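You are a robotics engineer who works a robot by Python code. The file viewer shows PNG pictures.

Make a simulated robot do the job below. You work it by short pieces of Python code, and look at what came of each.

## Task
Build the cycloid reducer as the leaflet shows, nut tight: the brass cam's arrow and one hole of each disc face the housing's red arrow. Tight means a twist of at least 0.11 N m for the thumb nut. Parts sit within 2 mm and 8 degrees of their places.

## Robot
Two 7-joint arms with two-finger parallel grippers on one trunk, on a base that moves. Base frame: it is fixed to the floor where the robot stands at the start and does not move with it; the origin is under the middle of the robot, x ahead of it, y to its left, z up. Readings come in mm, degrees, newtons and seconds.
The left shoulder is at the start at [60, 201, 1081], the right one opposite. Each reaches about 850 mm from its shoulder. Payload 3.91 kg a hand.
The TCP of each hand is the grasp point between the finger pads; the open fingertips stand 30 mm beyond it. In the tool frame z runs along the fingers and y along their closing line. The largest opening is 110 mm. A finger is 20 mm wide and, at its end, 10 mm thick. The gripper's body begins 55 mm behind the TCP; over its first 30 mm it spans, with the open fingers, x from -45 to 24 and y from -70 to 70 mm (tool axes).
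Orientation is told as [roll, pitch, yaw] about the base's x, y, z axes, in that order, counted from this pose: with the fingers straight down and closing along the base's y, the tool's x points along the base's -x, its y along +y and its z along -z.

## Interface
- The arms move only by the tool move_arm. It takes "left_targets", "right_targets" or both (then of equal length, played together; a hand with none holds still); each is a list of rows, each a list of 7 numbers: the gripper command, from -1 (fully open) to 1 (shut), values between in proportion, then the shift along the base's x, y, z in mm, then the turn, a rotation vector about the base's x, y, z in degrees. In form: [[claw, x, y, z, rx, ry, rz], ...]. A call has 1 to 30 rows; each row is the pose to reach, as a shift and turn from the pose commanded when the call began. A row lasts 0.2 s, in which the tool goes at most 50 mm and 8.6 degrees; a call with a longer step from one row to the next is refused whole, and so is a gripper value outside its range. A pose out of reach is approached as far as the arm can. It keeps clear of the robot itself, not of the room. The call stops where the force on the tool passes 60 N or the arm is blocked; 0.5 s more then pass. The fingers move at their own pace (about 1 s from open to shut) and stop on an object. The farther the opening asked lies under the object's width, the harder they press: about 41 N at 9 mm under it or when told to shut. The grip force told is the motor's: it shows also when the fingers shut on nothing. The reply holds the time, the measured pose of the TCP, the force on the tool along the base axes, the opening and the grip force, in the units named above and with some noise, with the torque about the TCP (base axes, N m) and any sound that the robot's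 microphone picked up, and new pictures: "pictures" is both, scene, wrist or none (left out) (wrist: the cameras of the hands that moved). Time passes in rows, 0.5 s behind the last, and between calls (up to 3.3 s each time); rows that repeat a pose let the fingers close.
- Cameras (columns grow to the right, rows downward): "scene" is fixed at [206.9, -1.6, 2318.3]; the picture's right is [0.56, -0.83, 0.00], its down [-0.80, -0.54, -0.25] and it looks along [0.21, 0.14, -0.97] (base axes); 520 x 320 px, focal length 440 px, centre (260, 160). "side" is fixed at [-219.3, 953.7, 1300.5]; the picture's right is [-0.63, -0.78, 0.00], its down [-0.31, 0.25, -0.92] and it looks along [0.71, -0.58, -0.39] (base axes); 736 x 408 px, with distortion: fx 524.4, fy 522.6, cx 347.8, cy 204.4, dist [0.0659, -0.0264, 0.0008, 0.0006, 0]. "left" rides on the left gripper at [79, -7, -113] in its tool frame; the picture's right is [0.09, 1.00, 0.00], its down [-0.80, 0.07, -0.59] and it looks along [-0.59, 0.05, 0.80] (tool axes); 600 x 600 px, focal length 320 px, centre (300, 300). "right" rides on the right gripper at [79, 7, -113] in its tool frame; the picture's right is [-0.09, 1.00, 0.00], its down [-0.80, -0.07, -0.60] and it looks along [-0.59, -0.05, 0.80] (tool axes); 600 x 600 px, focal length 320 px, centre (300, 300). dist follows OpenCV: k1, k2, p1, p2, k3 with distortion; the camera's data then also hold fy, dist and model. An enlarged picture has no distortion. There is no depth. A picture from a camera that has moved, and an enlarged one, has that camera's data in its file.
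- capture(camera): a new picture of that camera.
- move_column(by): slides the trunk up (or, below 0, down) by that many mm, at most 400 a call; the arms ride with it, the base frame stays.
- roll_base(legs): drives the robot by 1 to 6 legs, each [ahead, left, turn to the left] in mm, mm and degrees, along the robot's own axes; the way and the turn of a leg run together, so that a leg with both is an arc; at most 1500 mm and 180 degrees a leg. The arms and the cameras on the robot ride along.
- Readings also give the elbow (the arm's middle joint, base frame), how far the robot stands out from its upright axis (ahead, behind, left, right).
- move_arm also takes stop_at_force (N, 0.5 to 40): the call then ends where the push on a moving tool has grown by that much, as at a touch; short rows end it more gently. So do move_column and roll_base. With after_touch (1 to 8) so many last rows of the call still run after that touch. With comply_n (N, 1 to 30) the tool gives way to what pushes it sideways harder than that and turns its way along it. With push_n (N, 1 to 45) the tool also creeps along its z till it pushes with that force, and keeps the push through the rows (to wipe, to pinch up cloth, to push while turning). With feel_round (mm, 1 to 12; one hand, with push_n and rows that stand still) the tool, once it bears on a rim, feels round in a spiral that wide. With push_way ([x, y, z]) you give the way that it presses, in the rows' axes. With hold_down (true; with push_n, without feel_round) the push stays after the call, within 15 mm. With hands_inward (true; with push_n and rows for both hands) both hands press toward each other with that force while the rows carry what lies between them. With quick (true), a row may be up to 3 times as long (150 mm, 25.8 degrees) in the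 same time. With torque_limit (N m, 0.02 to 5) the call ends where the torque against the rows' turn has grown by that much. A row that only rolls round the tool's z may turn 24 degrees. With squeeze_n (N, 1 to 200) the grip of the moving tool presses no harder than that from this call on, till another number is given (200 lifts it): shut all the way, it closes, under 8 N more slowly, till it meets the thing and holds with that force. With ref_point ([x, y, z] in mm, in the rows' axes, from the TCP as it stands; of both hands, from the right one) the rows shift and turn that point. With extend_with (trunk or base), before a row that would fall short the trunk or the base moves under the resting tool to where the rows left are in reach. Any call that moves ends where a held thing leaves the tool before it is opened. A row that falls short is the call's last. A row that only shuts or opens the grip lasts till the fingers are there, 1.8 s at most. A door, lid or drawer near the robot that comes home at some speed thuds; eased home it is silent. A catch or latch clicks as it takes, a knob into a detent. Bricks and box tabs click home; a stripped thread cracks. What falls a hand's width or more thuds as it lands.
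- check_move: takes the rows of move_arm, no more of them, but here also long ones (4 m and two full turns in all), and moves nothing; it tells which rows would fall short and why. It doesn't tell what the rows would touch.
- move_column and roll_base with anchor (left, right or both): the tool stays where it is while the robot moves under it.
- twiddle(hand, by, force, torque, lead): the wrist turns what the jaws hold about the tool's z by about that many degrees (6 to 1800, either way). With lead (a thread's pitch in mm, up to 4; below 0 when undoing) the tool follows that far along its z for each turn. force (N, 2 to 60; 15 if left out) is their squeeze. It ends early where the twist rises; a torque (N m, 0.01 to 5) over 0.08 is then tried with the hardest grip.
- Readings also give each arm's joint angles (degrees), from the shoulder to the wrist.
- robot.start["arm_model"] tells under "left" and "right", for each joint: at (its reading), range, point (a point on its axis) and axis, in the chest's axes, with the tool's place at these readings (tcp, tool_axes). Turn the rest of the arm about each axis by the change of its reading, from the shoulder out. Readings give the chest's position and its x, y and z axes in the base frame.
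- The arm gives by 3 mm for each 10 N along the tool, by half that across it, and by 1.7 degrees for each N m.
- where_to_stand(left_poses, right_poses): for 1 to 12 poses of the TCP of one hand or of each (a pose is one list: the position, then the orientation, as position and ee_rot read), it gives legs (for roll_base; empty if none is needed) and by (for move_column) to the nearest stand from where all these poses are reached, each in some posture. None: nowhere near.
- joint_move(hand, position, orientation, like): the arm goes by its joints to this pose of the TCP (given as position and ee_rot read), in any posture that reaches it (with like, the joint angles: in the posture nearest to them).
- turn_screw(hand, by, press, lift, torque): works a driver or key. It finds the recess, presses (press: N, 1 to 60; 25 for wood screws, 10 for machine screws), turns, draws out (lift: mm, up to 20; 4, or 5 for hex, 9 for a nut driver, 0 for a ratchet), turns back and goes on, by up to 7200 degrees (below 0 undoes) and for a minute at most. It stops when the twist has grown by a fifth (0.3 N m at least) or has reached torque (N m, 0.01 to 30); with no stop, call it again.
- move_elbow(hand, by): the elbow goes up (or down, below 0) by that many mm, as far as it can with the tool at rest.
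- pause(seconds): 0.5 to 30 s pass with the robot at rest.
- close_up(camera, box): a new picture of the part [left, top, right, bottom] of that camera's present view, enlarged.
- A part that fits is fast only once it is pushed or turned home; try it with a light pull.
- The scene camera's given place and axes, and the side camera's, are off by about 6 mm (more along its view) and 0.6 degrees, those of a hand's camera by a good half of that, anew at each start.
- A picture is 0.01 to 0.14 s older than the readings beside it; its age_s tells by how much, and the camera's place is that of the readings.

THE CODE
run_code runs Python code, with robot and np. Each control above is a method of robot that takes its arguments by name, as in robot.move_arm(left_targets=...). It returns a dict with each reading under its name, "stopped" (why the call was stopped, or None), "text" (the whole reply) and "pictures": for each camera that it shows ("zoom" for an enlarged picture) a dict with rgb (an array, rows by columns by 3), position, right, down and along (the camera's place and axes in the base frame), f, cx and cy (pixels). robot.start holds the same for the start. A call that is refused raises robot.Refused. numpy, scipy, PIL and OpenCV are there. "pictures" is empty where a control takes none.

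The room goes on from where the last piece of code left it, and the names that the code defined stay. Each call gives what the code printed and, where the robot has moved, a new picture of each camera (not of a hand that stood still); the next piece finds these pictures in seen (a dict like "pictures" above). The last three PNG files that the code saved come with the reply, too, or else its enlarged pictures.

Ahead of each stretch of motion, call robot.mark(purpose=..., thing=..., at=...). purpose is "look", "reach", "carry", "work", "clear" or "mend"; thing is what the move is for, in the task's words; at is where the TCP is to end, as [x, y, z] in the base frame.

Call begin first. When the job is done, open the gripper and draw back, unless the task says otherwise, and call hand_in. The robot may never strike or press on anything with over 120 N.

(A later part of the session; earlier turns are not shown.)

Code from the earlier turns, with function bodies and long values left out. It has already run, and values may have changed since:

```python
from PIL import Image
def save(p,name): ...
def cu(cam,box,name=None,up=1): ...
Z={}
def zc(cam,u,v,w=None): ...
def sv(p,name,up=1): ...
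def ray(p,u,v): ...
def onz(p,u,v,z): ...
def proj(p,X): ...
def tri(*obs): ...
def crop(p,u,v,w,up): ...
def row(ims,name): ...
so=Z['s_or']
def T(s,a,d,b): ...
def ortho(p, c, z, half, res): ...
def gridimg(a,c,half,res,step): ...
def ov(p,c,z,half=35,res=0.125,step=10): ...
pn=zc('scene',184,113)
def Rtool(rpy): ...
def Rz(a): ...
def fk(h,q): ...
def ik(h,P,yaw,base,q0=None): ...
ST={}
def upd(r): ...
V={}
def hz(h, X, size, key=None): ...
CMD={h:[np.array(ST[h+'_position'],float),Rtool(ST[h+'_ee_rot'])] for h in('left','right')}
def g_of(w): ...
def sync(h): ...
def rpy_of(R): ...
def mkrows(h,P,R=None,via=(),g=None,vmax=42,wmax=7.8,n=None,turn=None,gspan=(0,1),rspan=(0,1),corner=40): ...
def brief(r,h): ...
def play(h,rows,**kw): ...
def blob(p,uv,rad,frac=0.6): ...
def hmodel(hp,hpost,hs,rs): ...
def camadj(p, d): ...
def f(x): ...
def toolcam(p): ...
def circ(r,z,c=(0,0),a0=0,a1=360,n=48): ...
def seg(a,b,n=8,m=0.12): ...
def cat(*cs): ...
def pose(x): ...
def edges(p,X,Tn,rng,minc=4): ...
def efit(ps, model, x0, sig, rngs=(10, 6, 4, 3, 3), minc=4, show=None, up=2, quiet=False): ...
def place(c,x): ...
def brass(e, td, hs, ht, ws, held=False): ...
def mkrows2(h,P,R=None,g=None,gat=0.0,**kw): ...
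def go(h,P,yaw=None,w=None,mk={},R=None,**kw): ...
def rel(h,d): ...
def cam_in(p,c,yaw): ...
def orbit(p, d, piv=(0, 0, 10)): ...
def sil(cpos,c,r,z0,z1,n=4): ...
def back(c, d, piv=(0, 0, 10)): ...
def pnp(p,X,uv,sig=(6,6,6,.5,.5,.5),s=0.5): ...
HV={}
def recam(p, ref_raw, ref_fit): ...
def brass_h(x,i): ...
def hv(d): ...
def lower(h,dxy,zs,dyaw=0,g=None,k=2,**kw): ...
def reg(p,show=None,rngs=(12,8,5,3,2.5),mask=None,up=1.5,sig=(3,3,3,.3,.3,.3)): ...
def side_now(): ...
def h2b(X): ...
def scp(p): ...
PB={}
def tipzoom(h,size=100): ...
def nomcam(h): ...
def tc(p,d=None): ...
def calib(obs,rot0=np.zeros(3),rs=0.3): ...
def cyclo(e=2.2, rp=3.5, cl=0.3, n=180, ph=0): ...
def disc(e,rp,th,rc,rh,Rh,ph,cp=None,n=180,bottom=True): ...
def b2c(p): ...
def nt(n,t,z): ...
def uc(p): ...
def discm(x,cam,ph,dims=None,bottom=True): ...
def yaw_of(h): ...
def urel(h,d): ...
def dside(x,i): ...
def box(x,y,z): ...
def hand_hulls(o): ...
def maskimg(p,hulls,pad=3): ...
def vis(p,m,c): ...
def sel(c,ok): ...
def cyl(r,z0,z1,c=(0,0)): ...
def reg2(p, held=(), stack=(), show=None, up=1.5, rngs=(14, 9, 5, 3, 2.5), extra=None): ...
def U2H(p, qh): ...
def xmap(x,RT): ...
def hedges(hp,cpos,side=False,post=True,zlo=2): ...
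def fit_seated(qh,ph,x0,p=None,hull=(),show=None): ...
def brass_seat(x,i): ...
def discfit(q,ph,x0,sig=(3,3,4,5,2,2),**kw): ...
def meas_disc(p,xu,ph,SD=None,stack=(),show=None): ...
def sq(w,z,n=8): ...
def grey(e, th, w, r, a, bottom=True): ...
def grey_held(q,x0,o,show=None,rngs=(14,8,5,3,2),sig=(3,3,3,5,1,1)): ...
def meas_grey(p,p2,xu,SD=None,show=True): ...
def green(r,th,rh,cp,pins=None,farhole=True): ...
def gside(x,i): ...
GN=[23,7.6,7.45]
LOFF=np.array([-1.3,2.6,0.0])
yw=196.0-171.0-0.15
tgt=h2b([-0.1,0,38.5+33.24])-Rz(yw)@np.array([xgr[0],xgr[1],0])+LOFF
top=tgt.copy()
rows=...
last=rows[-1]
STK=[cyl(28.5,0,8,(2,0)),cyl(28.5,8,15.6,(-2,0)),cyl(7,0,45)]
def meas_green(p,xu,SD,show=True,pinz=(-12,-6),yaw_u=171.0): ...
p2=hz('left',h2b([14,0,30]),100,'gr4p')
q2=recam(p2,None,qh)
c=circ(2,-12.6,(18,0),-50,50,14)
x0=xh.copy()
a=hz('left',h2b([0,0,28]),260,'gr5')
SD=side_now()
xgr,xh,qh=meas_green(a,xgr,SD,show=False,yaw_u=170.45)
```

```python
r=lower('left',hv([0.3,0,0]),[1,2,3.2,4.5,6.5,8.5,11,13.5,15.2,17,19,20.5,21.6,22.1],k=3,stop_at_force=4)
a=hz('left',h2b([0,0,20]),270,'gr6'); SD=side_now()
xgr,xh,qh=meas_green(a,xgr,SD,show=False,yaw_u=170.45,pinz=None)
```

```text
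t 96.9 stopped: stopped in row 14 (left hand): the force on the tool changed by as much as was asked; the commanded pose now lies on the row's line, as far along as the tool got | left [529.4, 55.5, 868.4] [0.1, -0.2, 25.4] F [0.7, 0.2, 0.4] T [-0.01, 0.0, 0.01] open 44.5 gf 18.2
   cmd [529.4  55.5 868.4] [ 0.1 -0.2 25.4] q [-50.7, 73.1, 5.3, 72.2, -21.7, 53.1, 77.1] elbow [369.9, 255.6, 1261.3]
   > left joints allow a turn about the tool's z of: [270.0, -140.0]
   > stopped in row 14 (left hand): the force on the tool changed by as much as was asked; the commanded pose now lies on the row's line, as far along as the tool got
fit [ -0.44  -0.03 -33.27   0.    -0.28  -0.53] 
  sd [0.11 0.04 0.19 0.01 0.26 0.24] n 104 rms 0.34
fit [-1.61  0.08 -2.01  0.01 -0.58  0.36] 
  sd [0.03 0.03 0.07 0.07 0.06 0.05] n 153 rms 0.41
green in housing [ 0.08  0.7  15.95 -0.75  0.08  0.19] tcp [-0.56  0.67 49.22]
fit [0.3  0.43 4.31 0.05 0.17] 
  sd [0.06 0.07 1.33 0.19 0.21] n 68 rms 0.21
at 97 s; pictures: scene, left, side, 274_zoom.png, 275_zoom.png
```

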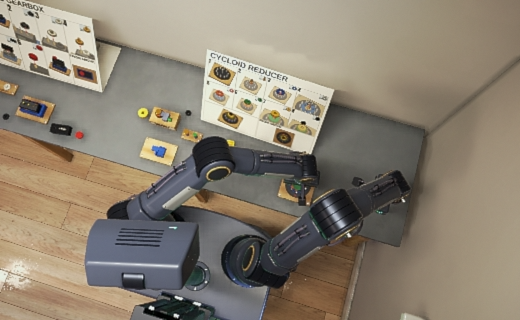

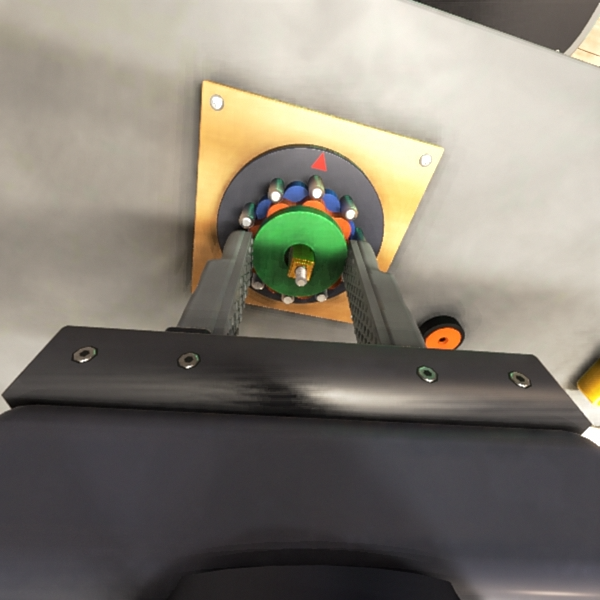

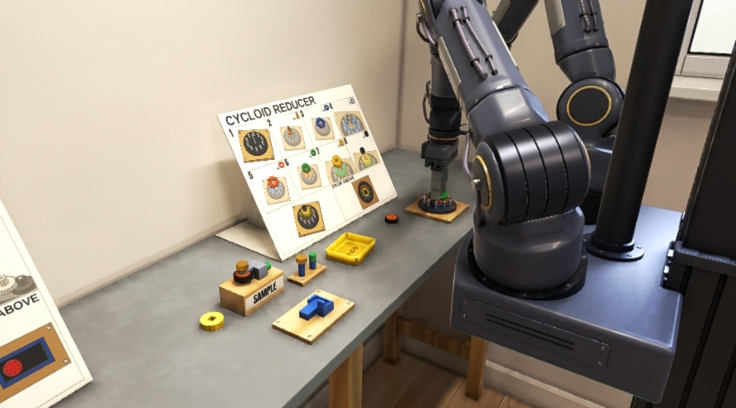

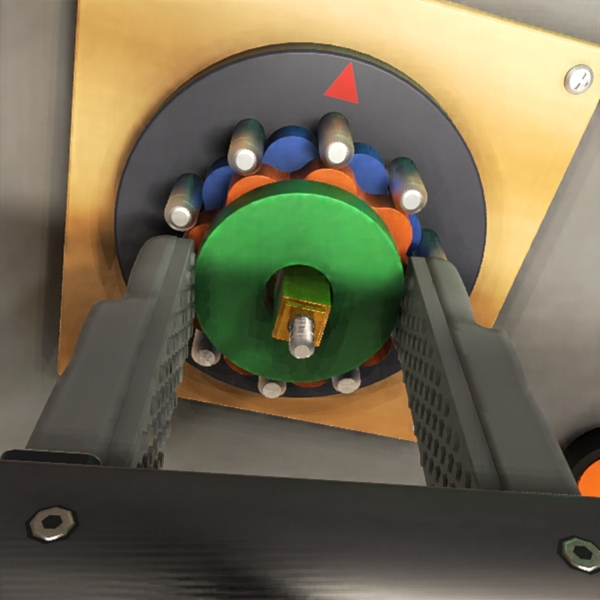

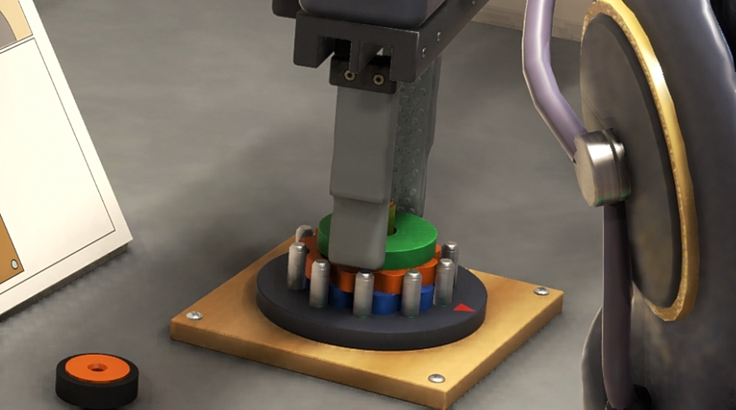

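```python
CMD['left']=[np.array([530.23,60.25,864.3]),Rtool([0,0,25.35])]
po=b2c(scp(so));ds=b2c(recam(Z['d_or'],None,HV['sd']))
print('yellow top',tri((po,307.5,206.5),(ds,875/1.5,136/1.5)))
cY=onz(po,307.5,206.5,809.5)
E,nn,ok=edges(po,*circ(17.7,809.5,cY[:2],n=360),3)
Xe=np.array([onz(po,u,v,809.5) for u,v in E]);cY=Xe.mean(0);rr=np.linalg.norm(Xe[:,:2]-cY[:2],axis=1);an=np.arctan2(*(Xe-cY)[:,1::-1].T)
print(cY,rr.mean())
for k in range(14,23):
    F=np.mean((rr-rr.mean())*np.exp(1j*k*an))*2;print(k,round(abs(F),3),round(np.degrees(np.angle(F))/k,1))
efit([po],lambda x,i:place(sq(x[6],0),x),[*cY,31.5,0,0,5.3],[2,2,.01,5,.01,.01,.5],rngs=(3,2,2))
dn=b2c(recam(Z['d_nut'],None,HV['sd']))
def NT(X): return (Rz(-17)@X).round(1)
for nme,a_,b_ in[('sample knob',(802,397),(345,290)),('block BL',(752,340),(140,495)),('block FL',(692,506),(360,590))]:
    X,e=tri((po,a_[0]/2,a_[1]/2),(dn,b_[0]/1.5,b_[1]/1.5));print(nme,NT(X),e)
print('yellow nt',NT(cY),'nut nt',NT(PB['nut']))
print('block BR',NT(onz(b2c(scp(pn)),210+137/6,110+325/6,828)))
print('bolts',NT(onz(dn,877/1.5,235/1.5,850)))
```

```text
yellow top (array([446.79, 674.3 , 810.15]), [0.8, 0.8])
[446.37 673.92 809.5 ] 17.749329795750427
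14 0.01 -2.7
15 0.022 -4.7
16 0.236 -10.6
17 0.002 1.9
18 0.011 -1.9
19 0.012 4.6
20 0.006 -7.5
21 0.007 3.6
22 0.01 -5.1
fit [446.35 674.04 809.5   31.03   0.    -0.     5.21] 
  sd [0.11 0.11 0.01 1.64 0.01 0.01 0.08] n 32 rms 0.06
sample knob [627.1 439.7 872.6] [0.9, 0.9]
block BL [650.  472.2 838.1] [0.7, 0.7]
block FL [595.8 471.7 837.4] [1.1, 1.1]
yellow nt [623.9 514.  809.5] nut nt [672.4 356.1 807.4]
block BR [652.7 379.2 828. ]
bolts [587.8 336.9 850. ]
at 97 s; pictures: none, as the robot has not moved
```

```python
robot.mark(purpose='clear',thing='green carrier',at=[530,57,925])
r=play('left',[[g_of(52),0,0,0,0,0,0]])
robot.mark(purpose='reach',thing='yellow knob',at=[446.5,674,832])
r=go('left',[447.3,676.5,861],68.15,mk=dict(via=[rel('left',[0,0,66]),nt(550,400,938),nt(622,516,935)],vmax=44,corner=42,rspan=(0.1,0.85)))
b=hz('left',[446.5,674,812],150,'y1'); SD=side_now(); SC=scp(zc('scene',298,184))
sv(b,'a.png',1.5);row([crop(SD,372,235,300,3),crop(SC,262,160,150,6)],'b.png')
```

```text
t 97.6 stopped: None | left [531.5, 57.1, 866.1] [0.2, -0.2, 25.4] F [-0.6, -0.4, 0.2] T [0.01, 0.0, -0.02] open 52.5 gf 0.1
   cmd [530.23  60.25 864.3 ] [ 0.    0.   25.35] q [-50.6, 73.1, 5.3, 72.0, -21.7, 53.3, 76.9] elbow [371.8, 253.0, 1256.5]
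   > left joints allow a turn about the tool's z of: [270.0, -140.0]
t 102.8 stopped: None | left [447.1, 671.7, 863.1] [0.1, -0.2, 68.5] F [0.1, 0.3, 0.4] T [0.04, -0.03, 0.03] open 52.5 gf 0.1
   cmd [447.3 676.5 861. ] [ 0.    0.   68.15] q [11.7, 39.2, -15.9, 95.9, -13.9, 38.4, 38.1] elbow [277.8, 571.9, 1311.9]
   > left joints allow a turn about the tool's z of: [240.0, -190.0]
at 103 s; pictures: scene, left, side, a.png, b.png
```

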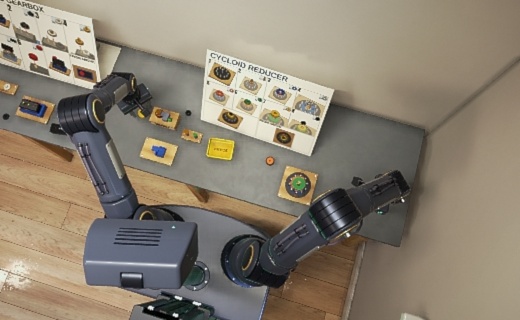

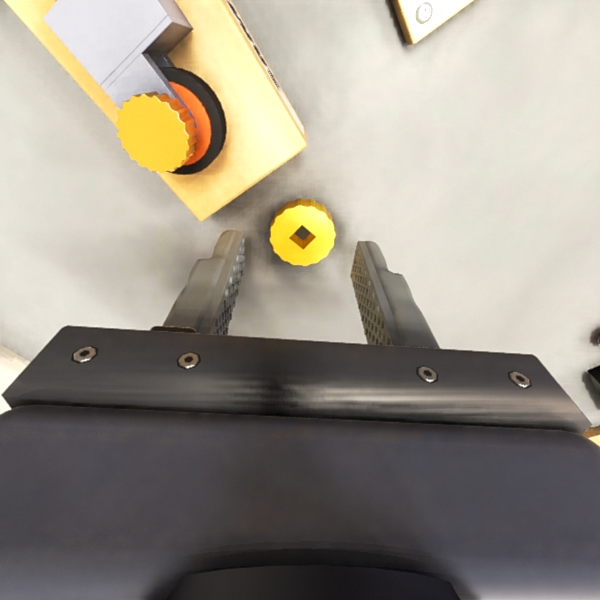

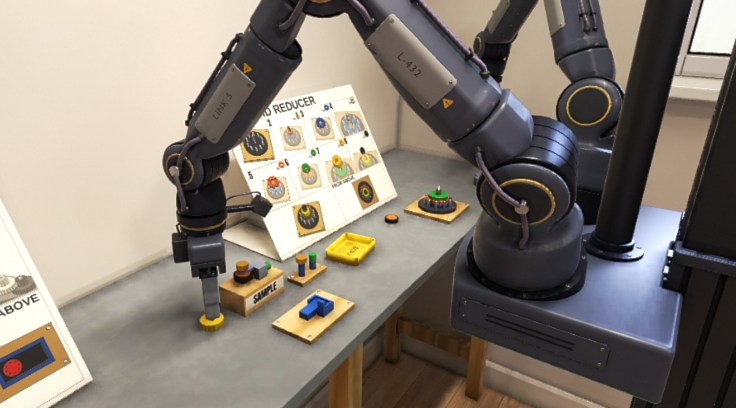

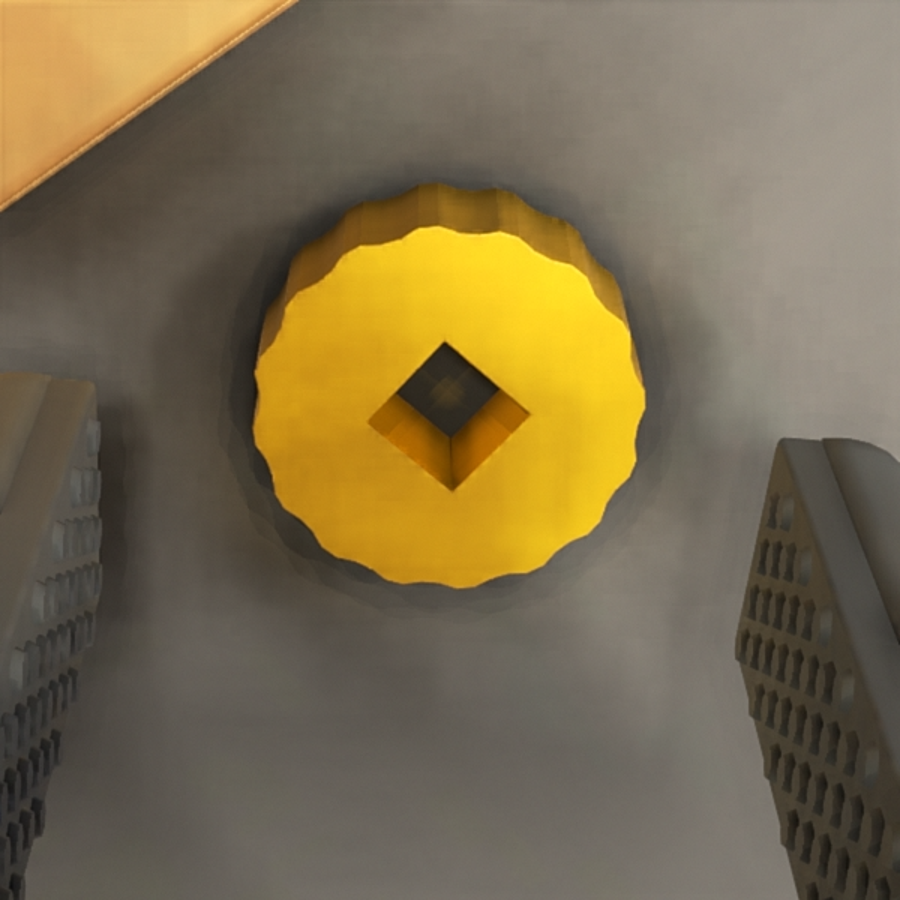

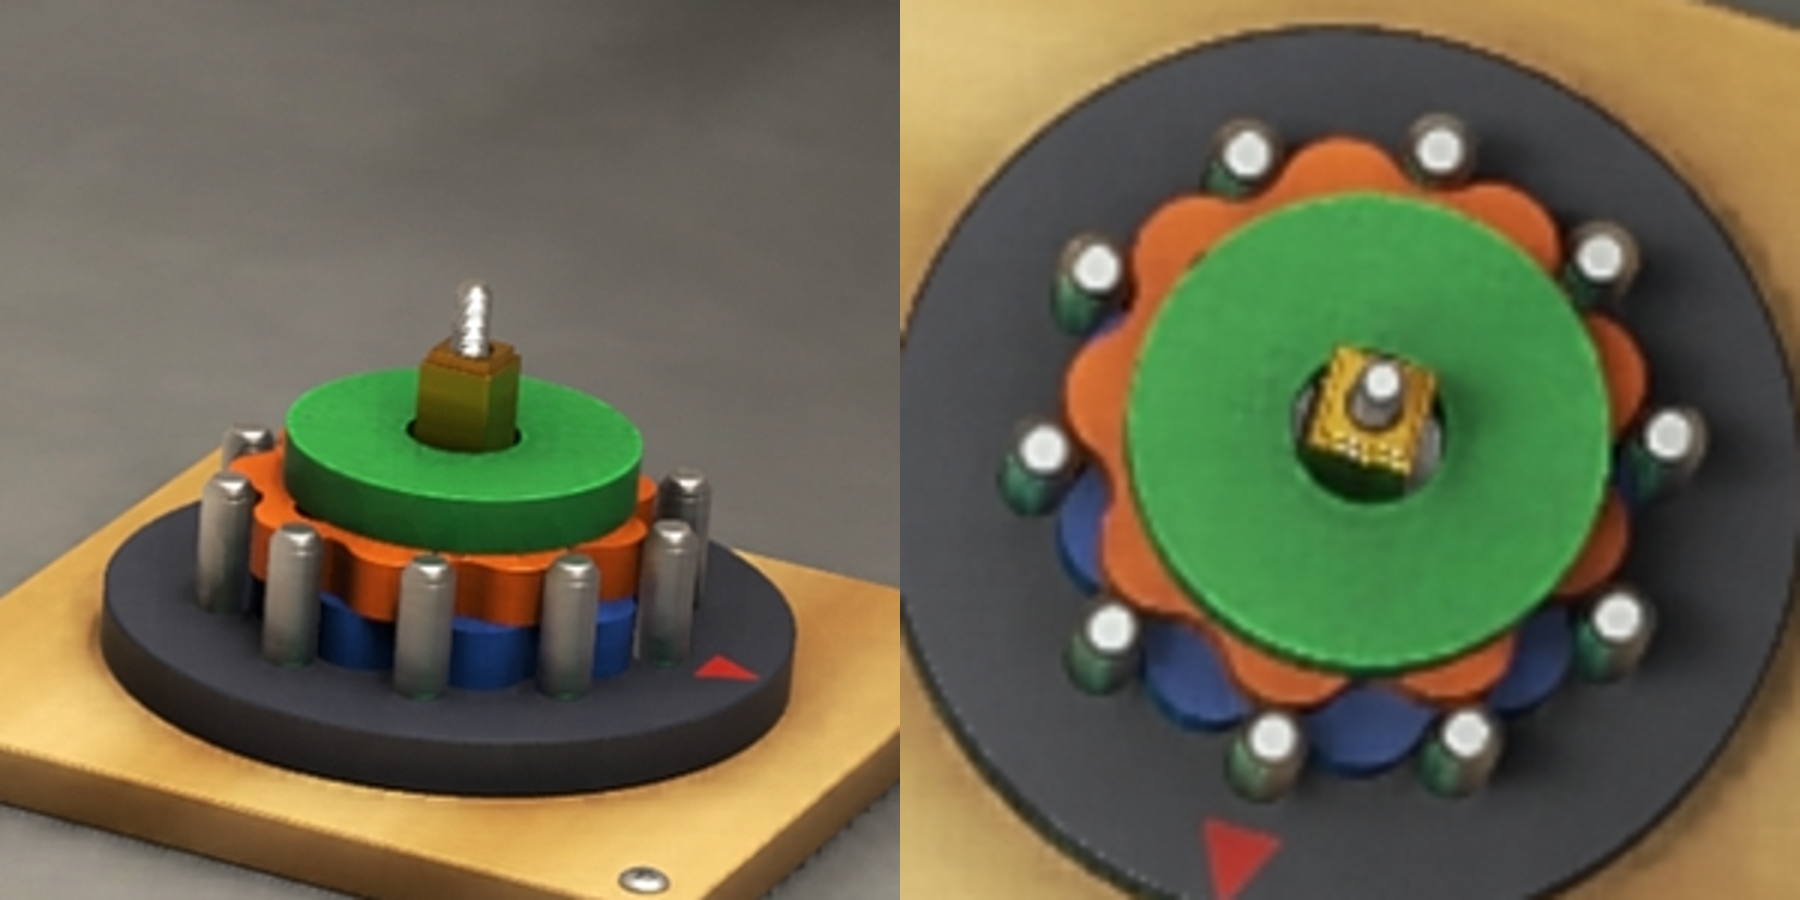

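```python
def fluted(r,amp,N,ph,z,a0=0,a1=360,n=192):
    a=np.radians(np.linspace(a0,a1,n,endpoint=False));f=lambda a:r-amp*np.abs(np.sin(N*(a-np.radians(ph))/2))
    P=np.c_[f(a)*np.cos(a),f(a)*np.sin(a),np.full(n,z)];b=a+1e-4;Tn=np.c_[f(b)*np.cos(b),f(b)*np.sin(b),np.full(n,z)]-P
    return P,Tn/np.linalg.norm(Tn,axis=1)[:,None]
def yellow(r,amp,ph,th,w,a):
    return cat(fluted(r,amp,16,ph,th,1,361),fluted(r,amp,16,ph,0,a-45,a+45,40),sq(w,th))
q=uc(V['y1']);c0=onz(q,449/1.5,417/1.5,-51);print(c0)
xy=efit([q],lambda x,i:place(yellow(*x[6:11],180+37),x),[c0[0],c0[1],-62,-37,-.1,-.3,18.1,.55,3,11.3,5.3],[3,3,4,5,.2,.2,.1,.3,3,1,.3],rngs=(10,6,4,3,2),show='a.png',up=1.5)
```

```text
[  0.56   1.84 -51.  ]
fit [  0.49   1.75 -61.59 -37.11  -0.29  -0.08  18.1    0.83   2.93  11.05   5.31] 
  sd [0.41 0.05 0.94 0.4  0.12 0.12 0.1  0.03 0.41 0.11 0.03] n 264 rms 0.36
at 103 s; pictures: a.png
```

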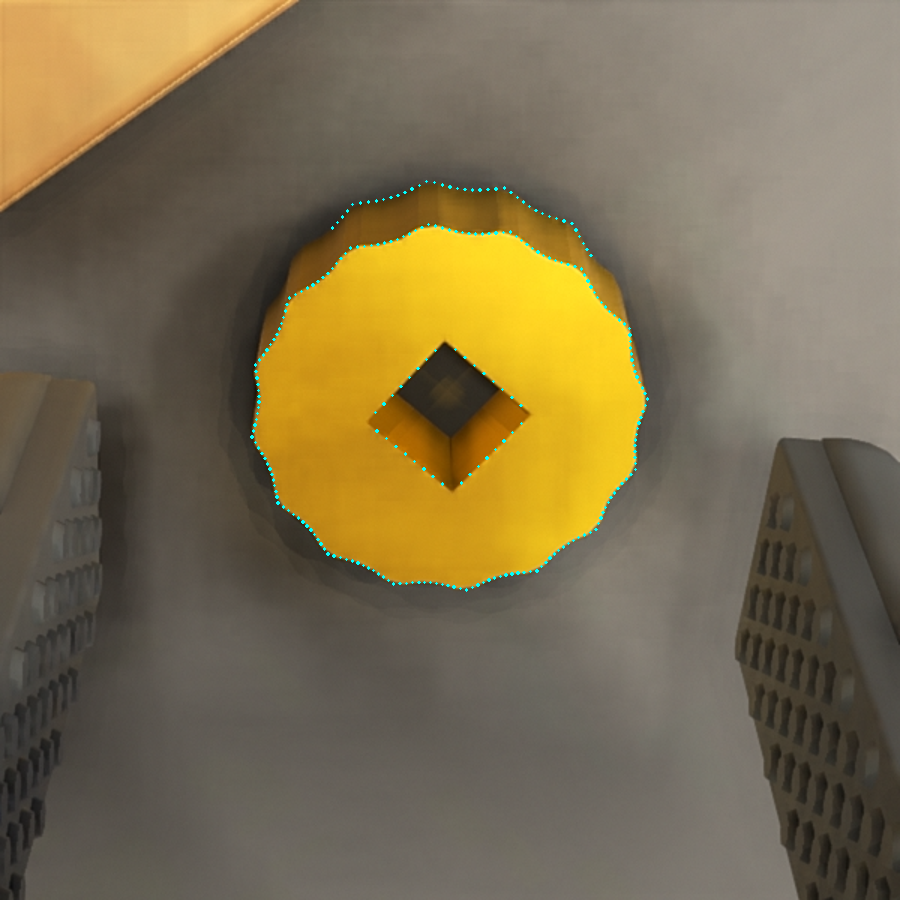

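```python
xy=efit([q],lambda x,i:place(yellow(*x[6:11],180+37),x),np.r_[xy[:2],-62.7,xy[3:]],[3,3,.1,5,.2,.2,.5,.3,3,1,.3],rngs=(4,3,2))
YD=list(xy[6:11])
rows=mkrows2('left',urel('left',[xy[0],xy[1],-29.4]),Rtool([0,0,68.15-0.45]),g=g_of(44),vmax=11)
rows+=[rows[-1][:],[1]+rows[-1][1:]]
r=play('left',rows,squeeze_n=25)
def yellow_held(p,x0,show=None,rngs=(12,8,5,3,2),sig=(3,3,3,5,1,1)):
    q=uc(p);c=yellow(*YD,180-x0[3]);c=sel(c,np.abs(place(c,x0)[0][:,1])<16.3)
    return efit([q],lambda x,i:place(c,x),x0,sig,show=show,rngs=rngs,up=1.5)
p=hz('left',[446.5,674,808],160,'y2');xy=yellow_held(p,[0,0,-33.3,-36.7,-.2,-.2],'a.png')
```

```text
fit [  0.98   1.79 -62.7  -37.12  -0.38   0.03  18.24   0.84   2.93  11.07   5.35] 
  sd [0.05 0.02 0.1  0.39 0.12 0.12 0.03 0.03 0.41 0.09 0.02] n 264 rms 0.36
t 105.3 stopped: None | left [446.2, 674.2, 835.2] [-0.1, -0.1, 68.1] F [-0.6, 0.3, -0.1] T [0.01, 0.01, 0.0] open 33.8 gf 22.7
   cmd [446.01 678.08 831.6 ] [ 0.   0.  67.7] q [14.0, 42.8, -15.3, 95.3, -13.4, 34.8, 36.8] elbow [288.1, 582.6, 1295.6]
   > left joints allow a turn about the tool's z of: [240.0, -190.0]
fit [ -0.71  -0.08 -33.13 -36.87  -0.42   0.15] 
  sd [0.05 0.02 0.08 0.11 0.13 0.1 ] n 220 rms 0.38
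at 105 s; pictures: scene, left, side, a.png
```

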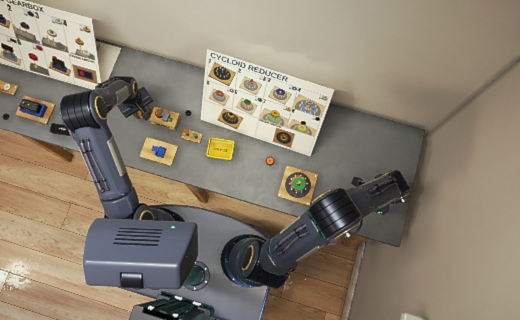

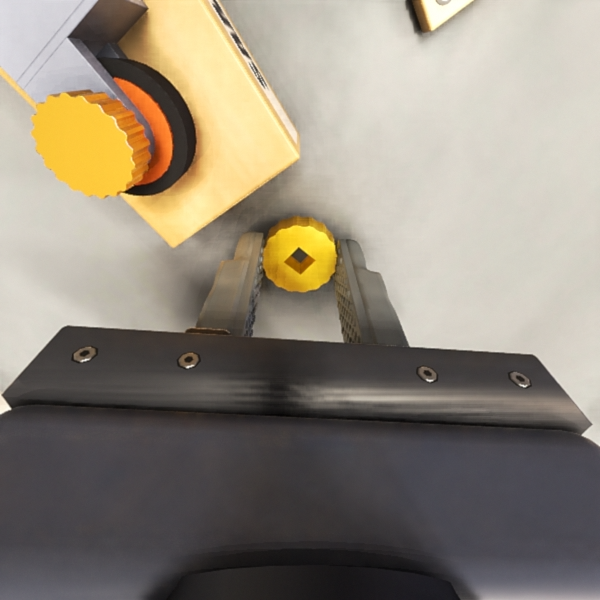

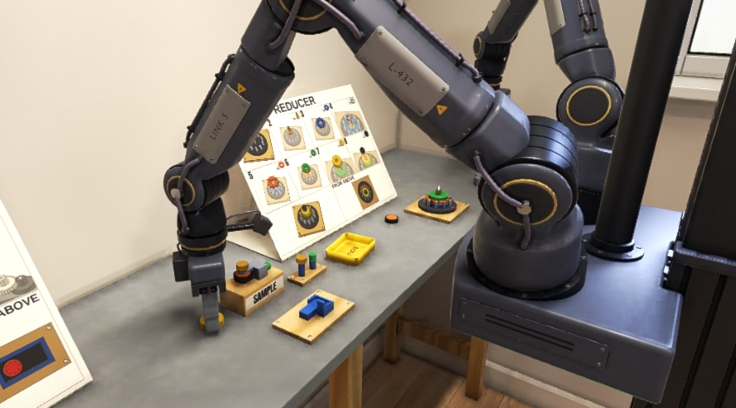

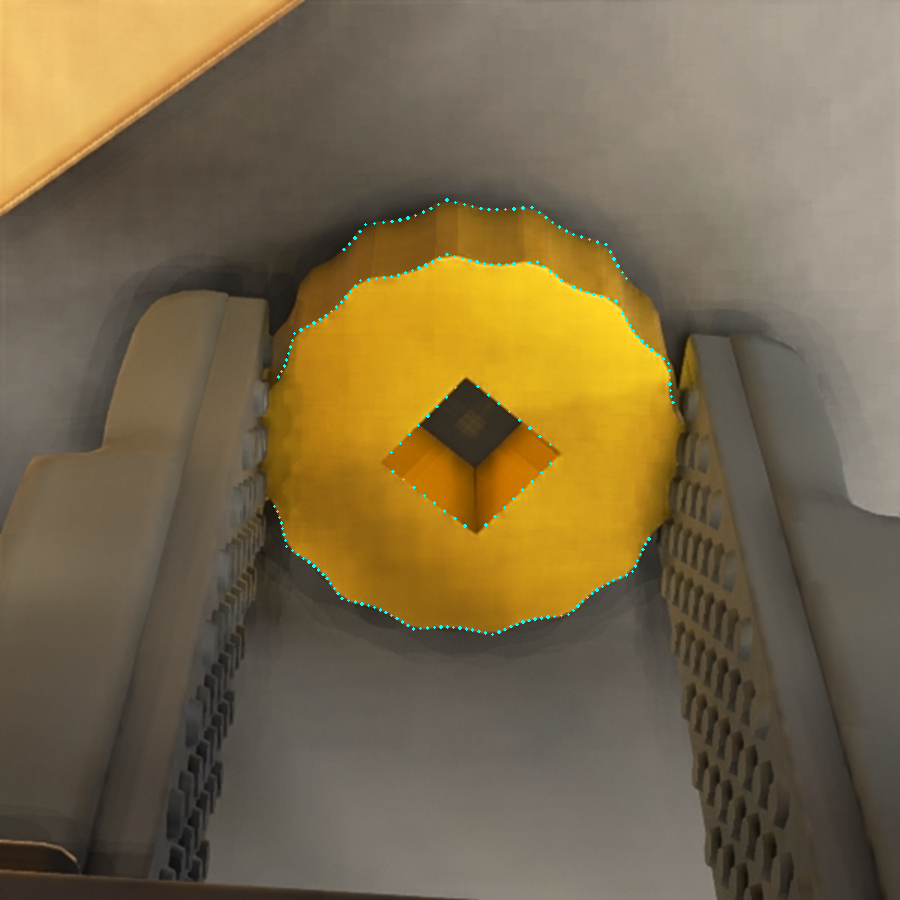

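```python
cS=cat(seg((5,-5,24.5),(5,-5,33.5),8),seg((5,5,24.5),(5,5,33.5),8),seg((-5,-5,24.5),(-5,-5,33.5),8))
xs1=efit([SC,SD],lambda x,i:place(cat(sq(5,34.2)) if i==0 else cS,x),[0,0,0,0,0,0],[.5,.5,.01,4,.01,.01],rngs=(2,1.5,1.5),minc=2)
xs2=efit([SD],lambda x,i:place(cat(green(*GN,SD['position'],farhole=False)),x),[0,0,16,0,0,0],[.3,.3,1,.01,1,1],rngs=(3,2))
robot.mark(purpose='carry',thing='yellow knob',at=[532,58,872])
yw=16.8+36.87-0.15
tgt=h2b([0,0,38.5+33.13])-Rz(yw)@np.array([xy[0],xy[1],0])+np.array([-1.6,2.7,0])
top=tgt.copy();top[2]=936
rows=mkrows2('left',tgt+[0,0,20],Rtool([0,0,yw]),via=[rel('left',[0,0,106]),nt(550,380,938),top],vmax=44,corner=24,rspan=(0.2,0.8))
last=rows[-1]
for dz in(7,14,19,20): rows.append([last[0],last[1],last[2],last[3]-dz]+last[4:])
print(len(rows),np.array(rows)[-8:,1:4]+CMD['left'][0])
r=play('left',rows)
STK=[cyl(28.5,0,8,(2,0)),cyl(28.5,8,15.6,(-2,0)),cyl(23,16,24),cyl(7,0,45)]
def meas_yellow(xu,show=True):
    p=hz('left',h2b([0,0,28]),260);p2=hz('left',np.array(ST['left_position'])-[0,0,26],150);SD=side_now()
    xu=yellow_held(p2,xu,'a.png' if show else None,rngs=(6,4,3,2),sig=(1,1,1,1,1,1))
    qh=reg2(p,[cyl(18.5,xu[2],xu[2]+11,xu[:2])],STK)
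    RT=U2H(p,qh);xh=xmap(xu,RT);print('yellow in housing',xh,'tcp',RT[1])
    Hs=[Hh@RT[0].T+RT[1] for Hh in hand_hulls(p['open'])[1:]];Hs=[Hh for Hh in Hs if (Hh.mean(0)-xh[:3])[:2]@SD['position'][:2]>0]
    R,t=pose(xh);cp=R.T@(SD['position']-t);a=np.degrees(np.arctan2(cp[1],cp[0]))
    c=cat(yellow(*YD,a),sil(cp,np.zeros(2),17.9,0,11,8));c=sel(c,vis(SD,maskimg(SD,Hs,1),place(c,xh)))
    v=SD['position'][:2]/np.linalg.norm(SD['position'][:2]);w=np.array([-v[1],v[0]])
    def mm(x): return np.r_[xh[:2]+w*x[0],xh[2]+x[1],xh[3:]]
    xs=efit([SD],lambda x,i:place(c,mm(x)),np.zeros(2),[1,1],rngs=(4,3,2),show='b.png' if show else None,up=2,minc=2)
    C=recam(p2,None,qh);uv=proj(C,[0,0,44.84]);return xu,xh,qh,C
xy,xh,qh,C=meas_yellow(xy)
```

```text
fit [ 0.24  0.19 -0.    0.27 -0.    0.  ] 
  sd [0.07 0.1  0.01 0.78 0.01 0.01] n 56 rms 0.34
fit [ 0.16  0.13 16.53  0.    0.05 -0.02] 
  sd [0.13 0.27 0.12 0.01 0.13 0.15] n 123 rms 0.28
24 [[517.09 114.51 936.23]
 [527.41  73.13 934.84]
 [530.36  61.31 915.58]
 [530.36  61.31 907.03]
 [530.36  61.31 900.03]
 [530.36  61.31 893.03]
 [530.36  61.31 888.03]
 [530.36  61.31 887.03]]
t 110.7 stopped: None | left [530.5, 57.9, 889.3] [0.2, -0.1, 53.9] F [-0.5, -0.1, -0.2] T [0.07, -0.01, 0.03] open 33.8 gf 23.2
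   cmd [530.36  61.31 887.03] [ 0.    0.   53.52] q [-54.4, 70.5, -0.3, 72.1, -14.1, 54.7, 100.9] elbow [352.9, 244.9, 1276.7]
   > left joints allow a turn about the tool's z of: [300.0, -110.0]
fit [ -0.87  -0.09 -32.99 -36.78  -0.5    0.6 ] 
  sd [0.05 0.02 0.08 0.11 0.12 0.1 ] n 220 rms 0.45
fit [-1.4  -0.5  -0.83  0.11 -0.54  0.34] 
  sd [0.03 0.03 0.08 0.07 0.06 0.04] n 156 rms 0.35
yellow in housing [   0.44    0.53   38.67 -179.49    0.61   -0.69] tcp [-0.5   0.01 71.65]
fit [0.34 0.39] 
  sd [0.05 0.05] n 90 rms 0.40
at 111 s; pictures: scene, left, side, a.png, b.png
```

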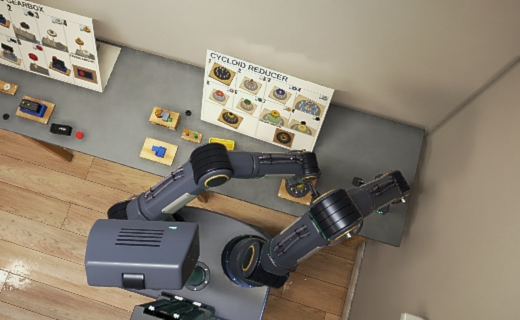

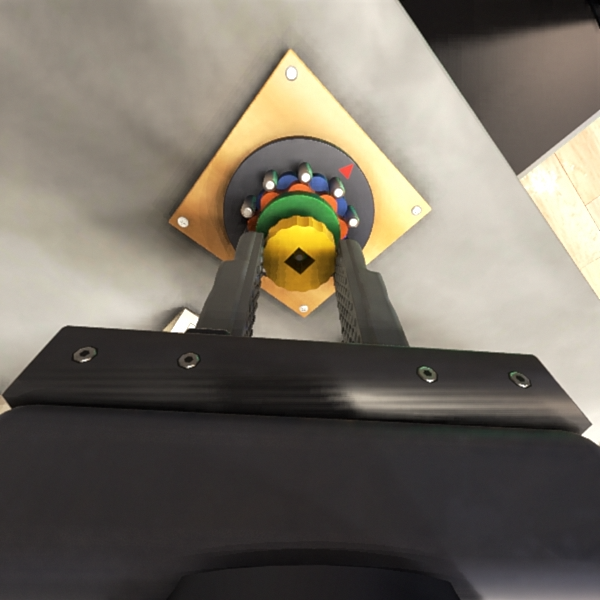

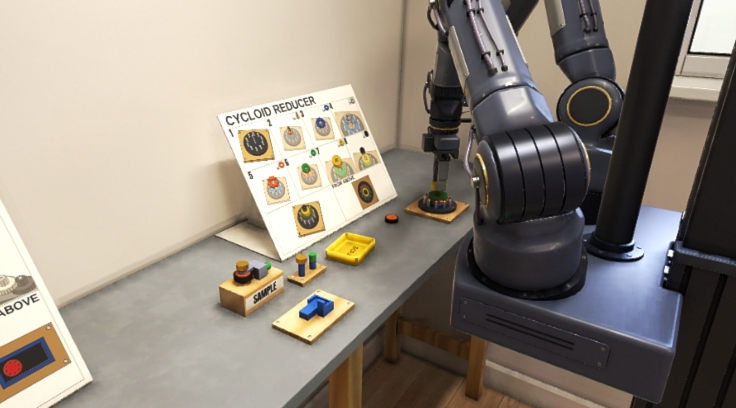

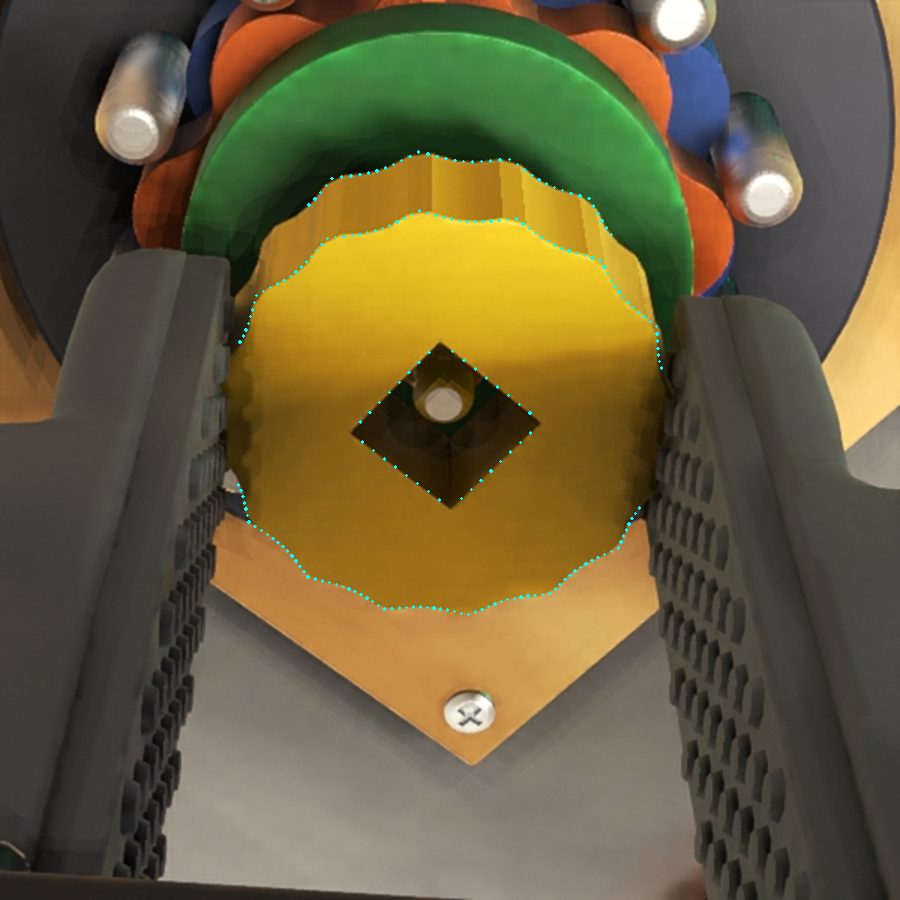

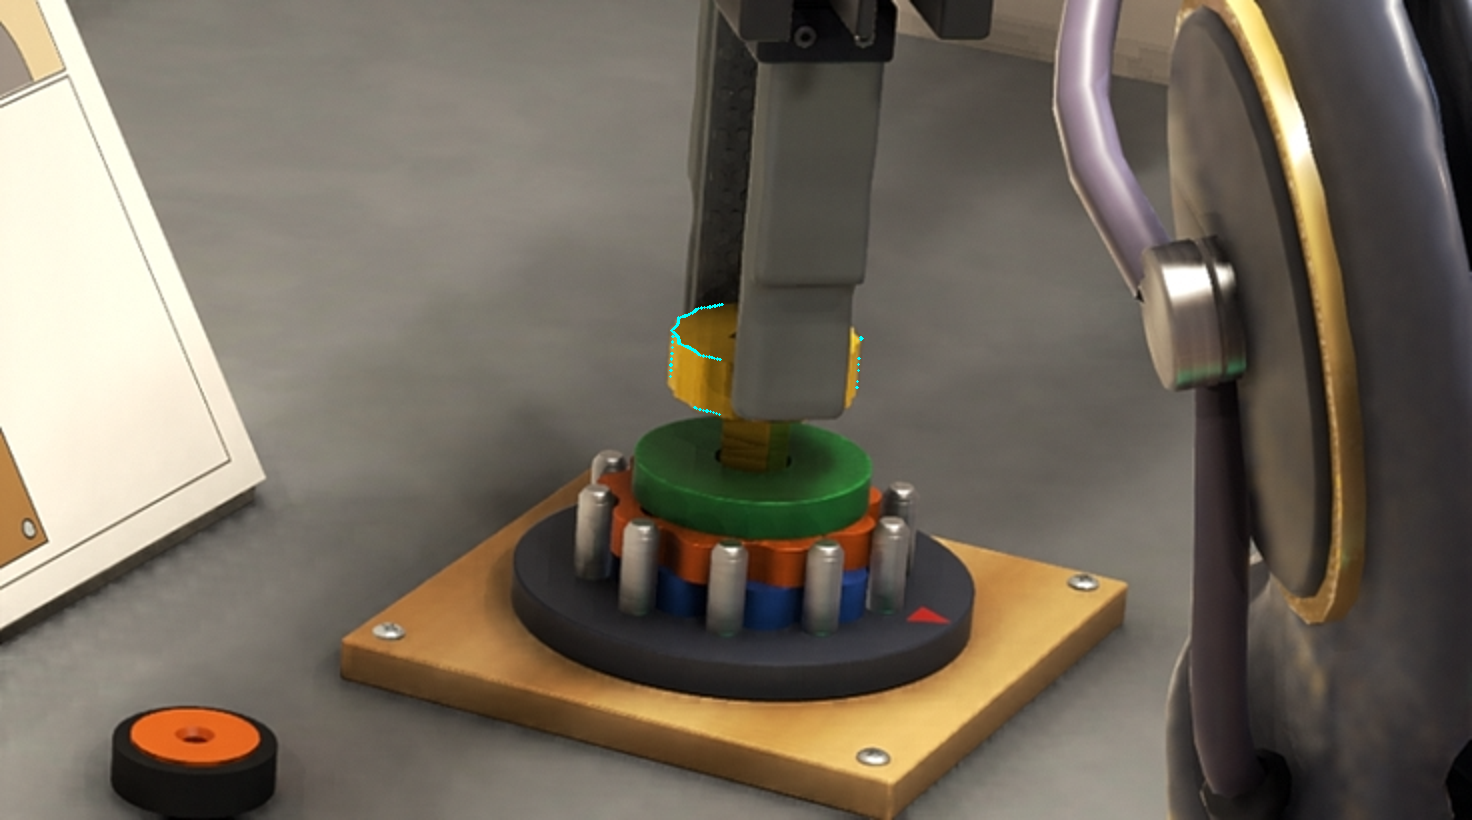

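```python
def tip(C): return efit([C],lambda x,i:place(circ(x[6],44.84,n=30),x),[0,0,0,0,0,0,1.5],[1,1,.01,.01,.01,.01,.1],rngs=(5,3,2),minc=2,quiet=True)[:2]
print('post tip seen at',tip(C))
r=lower('left',hv([-0.3,-0.35,0]),[1.5,3.2,3.2],k=2,dyaw=-0.2,stop_at_force=4)
xy,xh,qh,C=meas_yellow(xy,False);print('post tip seen at',tip(C))
```

```text
post tip seen at [-0.25  0.08]
t 111.6 stopped: None | left [529.7, 58.1, 887.1] [0.2, -0.1, 53.4] F [0.3, 0.7, 0.4] T [-0.01, 0.01, 0.0] open 33.8 gf 22.7
   cmd [530.54  61.74 883.83] [ 0.    0.   53.32] q [-54.2, 70.8, -0.2, 72.2, -14.2, 54.4, 100.4] elbow [356.8, 243.9, 1271.6]
   > left joints allow a turn about the tool's z of: [300.0, -110.0]
fit [ -0.86  -0.1  -33.   -36.71  -0.59   0.6 ] 
  sd [0.05 0.02 0.08 0.11 0.12 0.1 ] n 220 rms 0.46
fit [-0.94 -0.18 -1.35  0.06 -0.63  0.26] 
  sd [0.03 0.03 0.08 0.07 0.06 0.04] n 155 rms 0.37
yellow in housing [   0.33   -0.57   35.68 -179.96    0.61   -0.7 ] tcp [-0.63 -1.04 68.67]
fit [0.25 0.42] 
  sd [0.05 0.05] n 93 rms 0.37
post tip seen at [-0.25  0.1 ]
at 112 s; pictures: scene, left, side, 297_zoom.png, 299_zoom.png, 300_zoom.png
```

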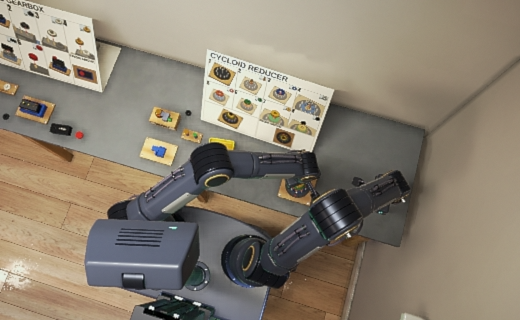

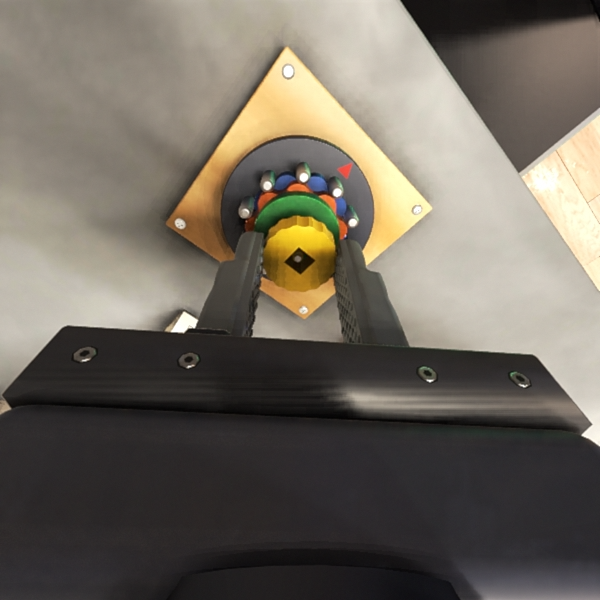

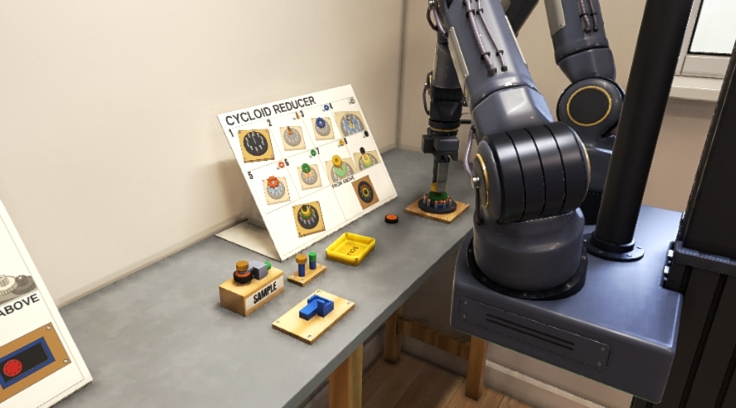

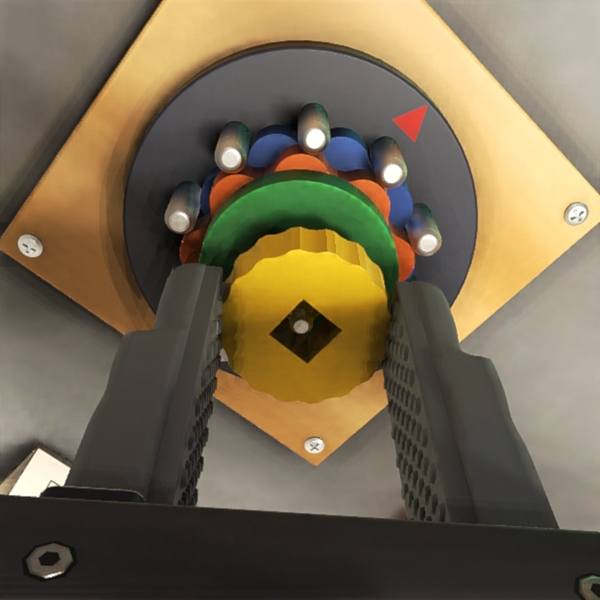

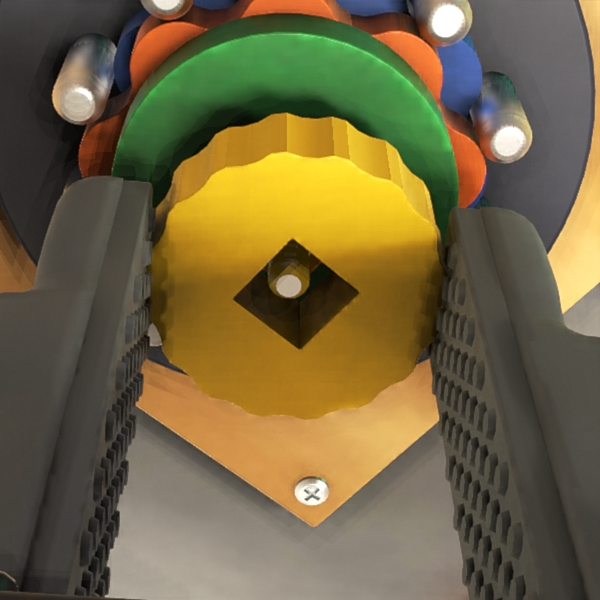

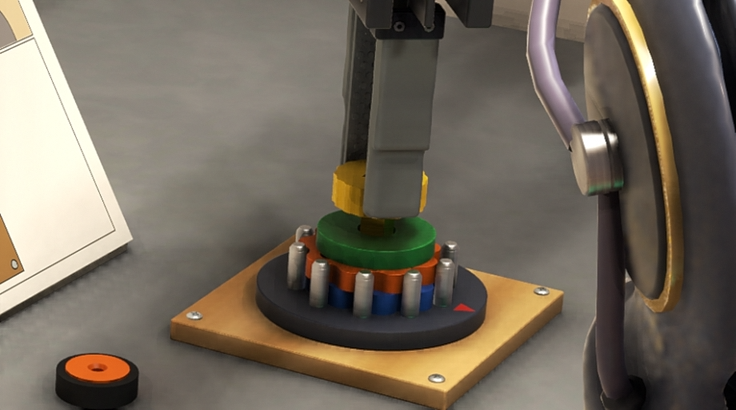

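```python
r=lower('left',hv([-0.1,0.55,0]),[0.3,0.9,0.9],k=1,stop_at_force=4)
xy,xh,qh,C=meas_yellow(xy,False);print('post tip seen at',tip(C))
```

```text
t 112.3 stopped: None | left [531.1, 58.9, 885.6] [0.3, -0.1, 53.3] F [-0.1, -0.7, -0.4] T [0.02, 0.0, 0.02] open 33.8 gf 22.9
   cmd [530.8   61.24 882.93] [ 0.    0.   53.32] q [-54.2, 70.9, -0.2, 72.1, -14.2, 54.4, 100.3] elbow [356.5, 242.4, 1274.1]
   > left joints allow a turn about the tool's z of: [300.0, -110.0]
fit [ -0.88  -0.11 -32.96 -36.73  -0.6    0.6 ] 
  sd [0.05 0.02 0.08 0.11 0.13 0.1 ] n 219 rms 0.45
fit [-0.61 -0.62 -2.26  0.14 -0.63  0.27] 
  sd [0.03 0.03 0.08 0.07 0.06 0.04] n 156 rms 0.36
yellow in housing [  -0.35   -0.5    34.65 -179.96    0.63   -0.7 ] tcp [-1.32 -1.   67.61]
fit [0.29 0.39] 
  sd [0.05 0.05] n 94 rms 0.36
post tip seen at [-0.24  0.09]
at 112 s; pictures: scene, side, 304_zoom.png, 306_zoom.png, 307_zoom.png
```

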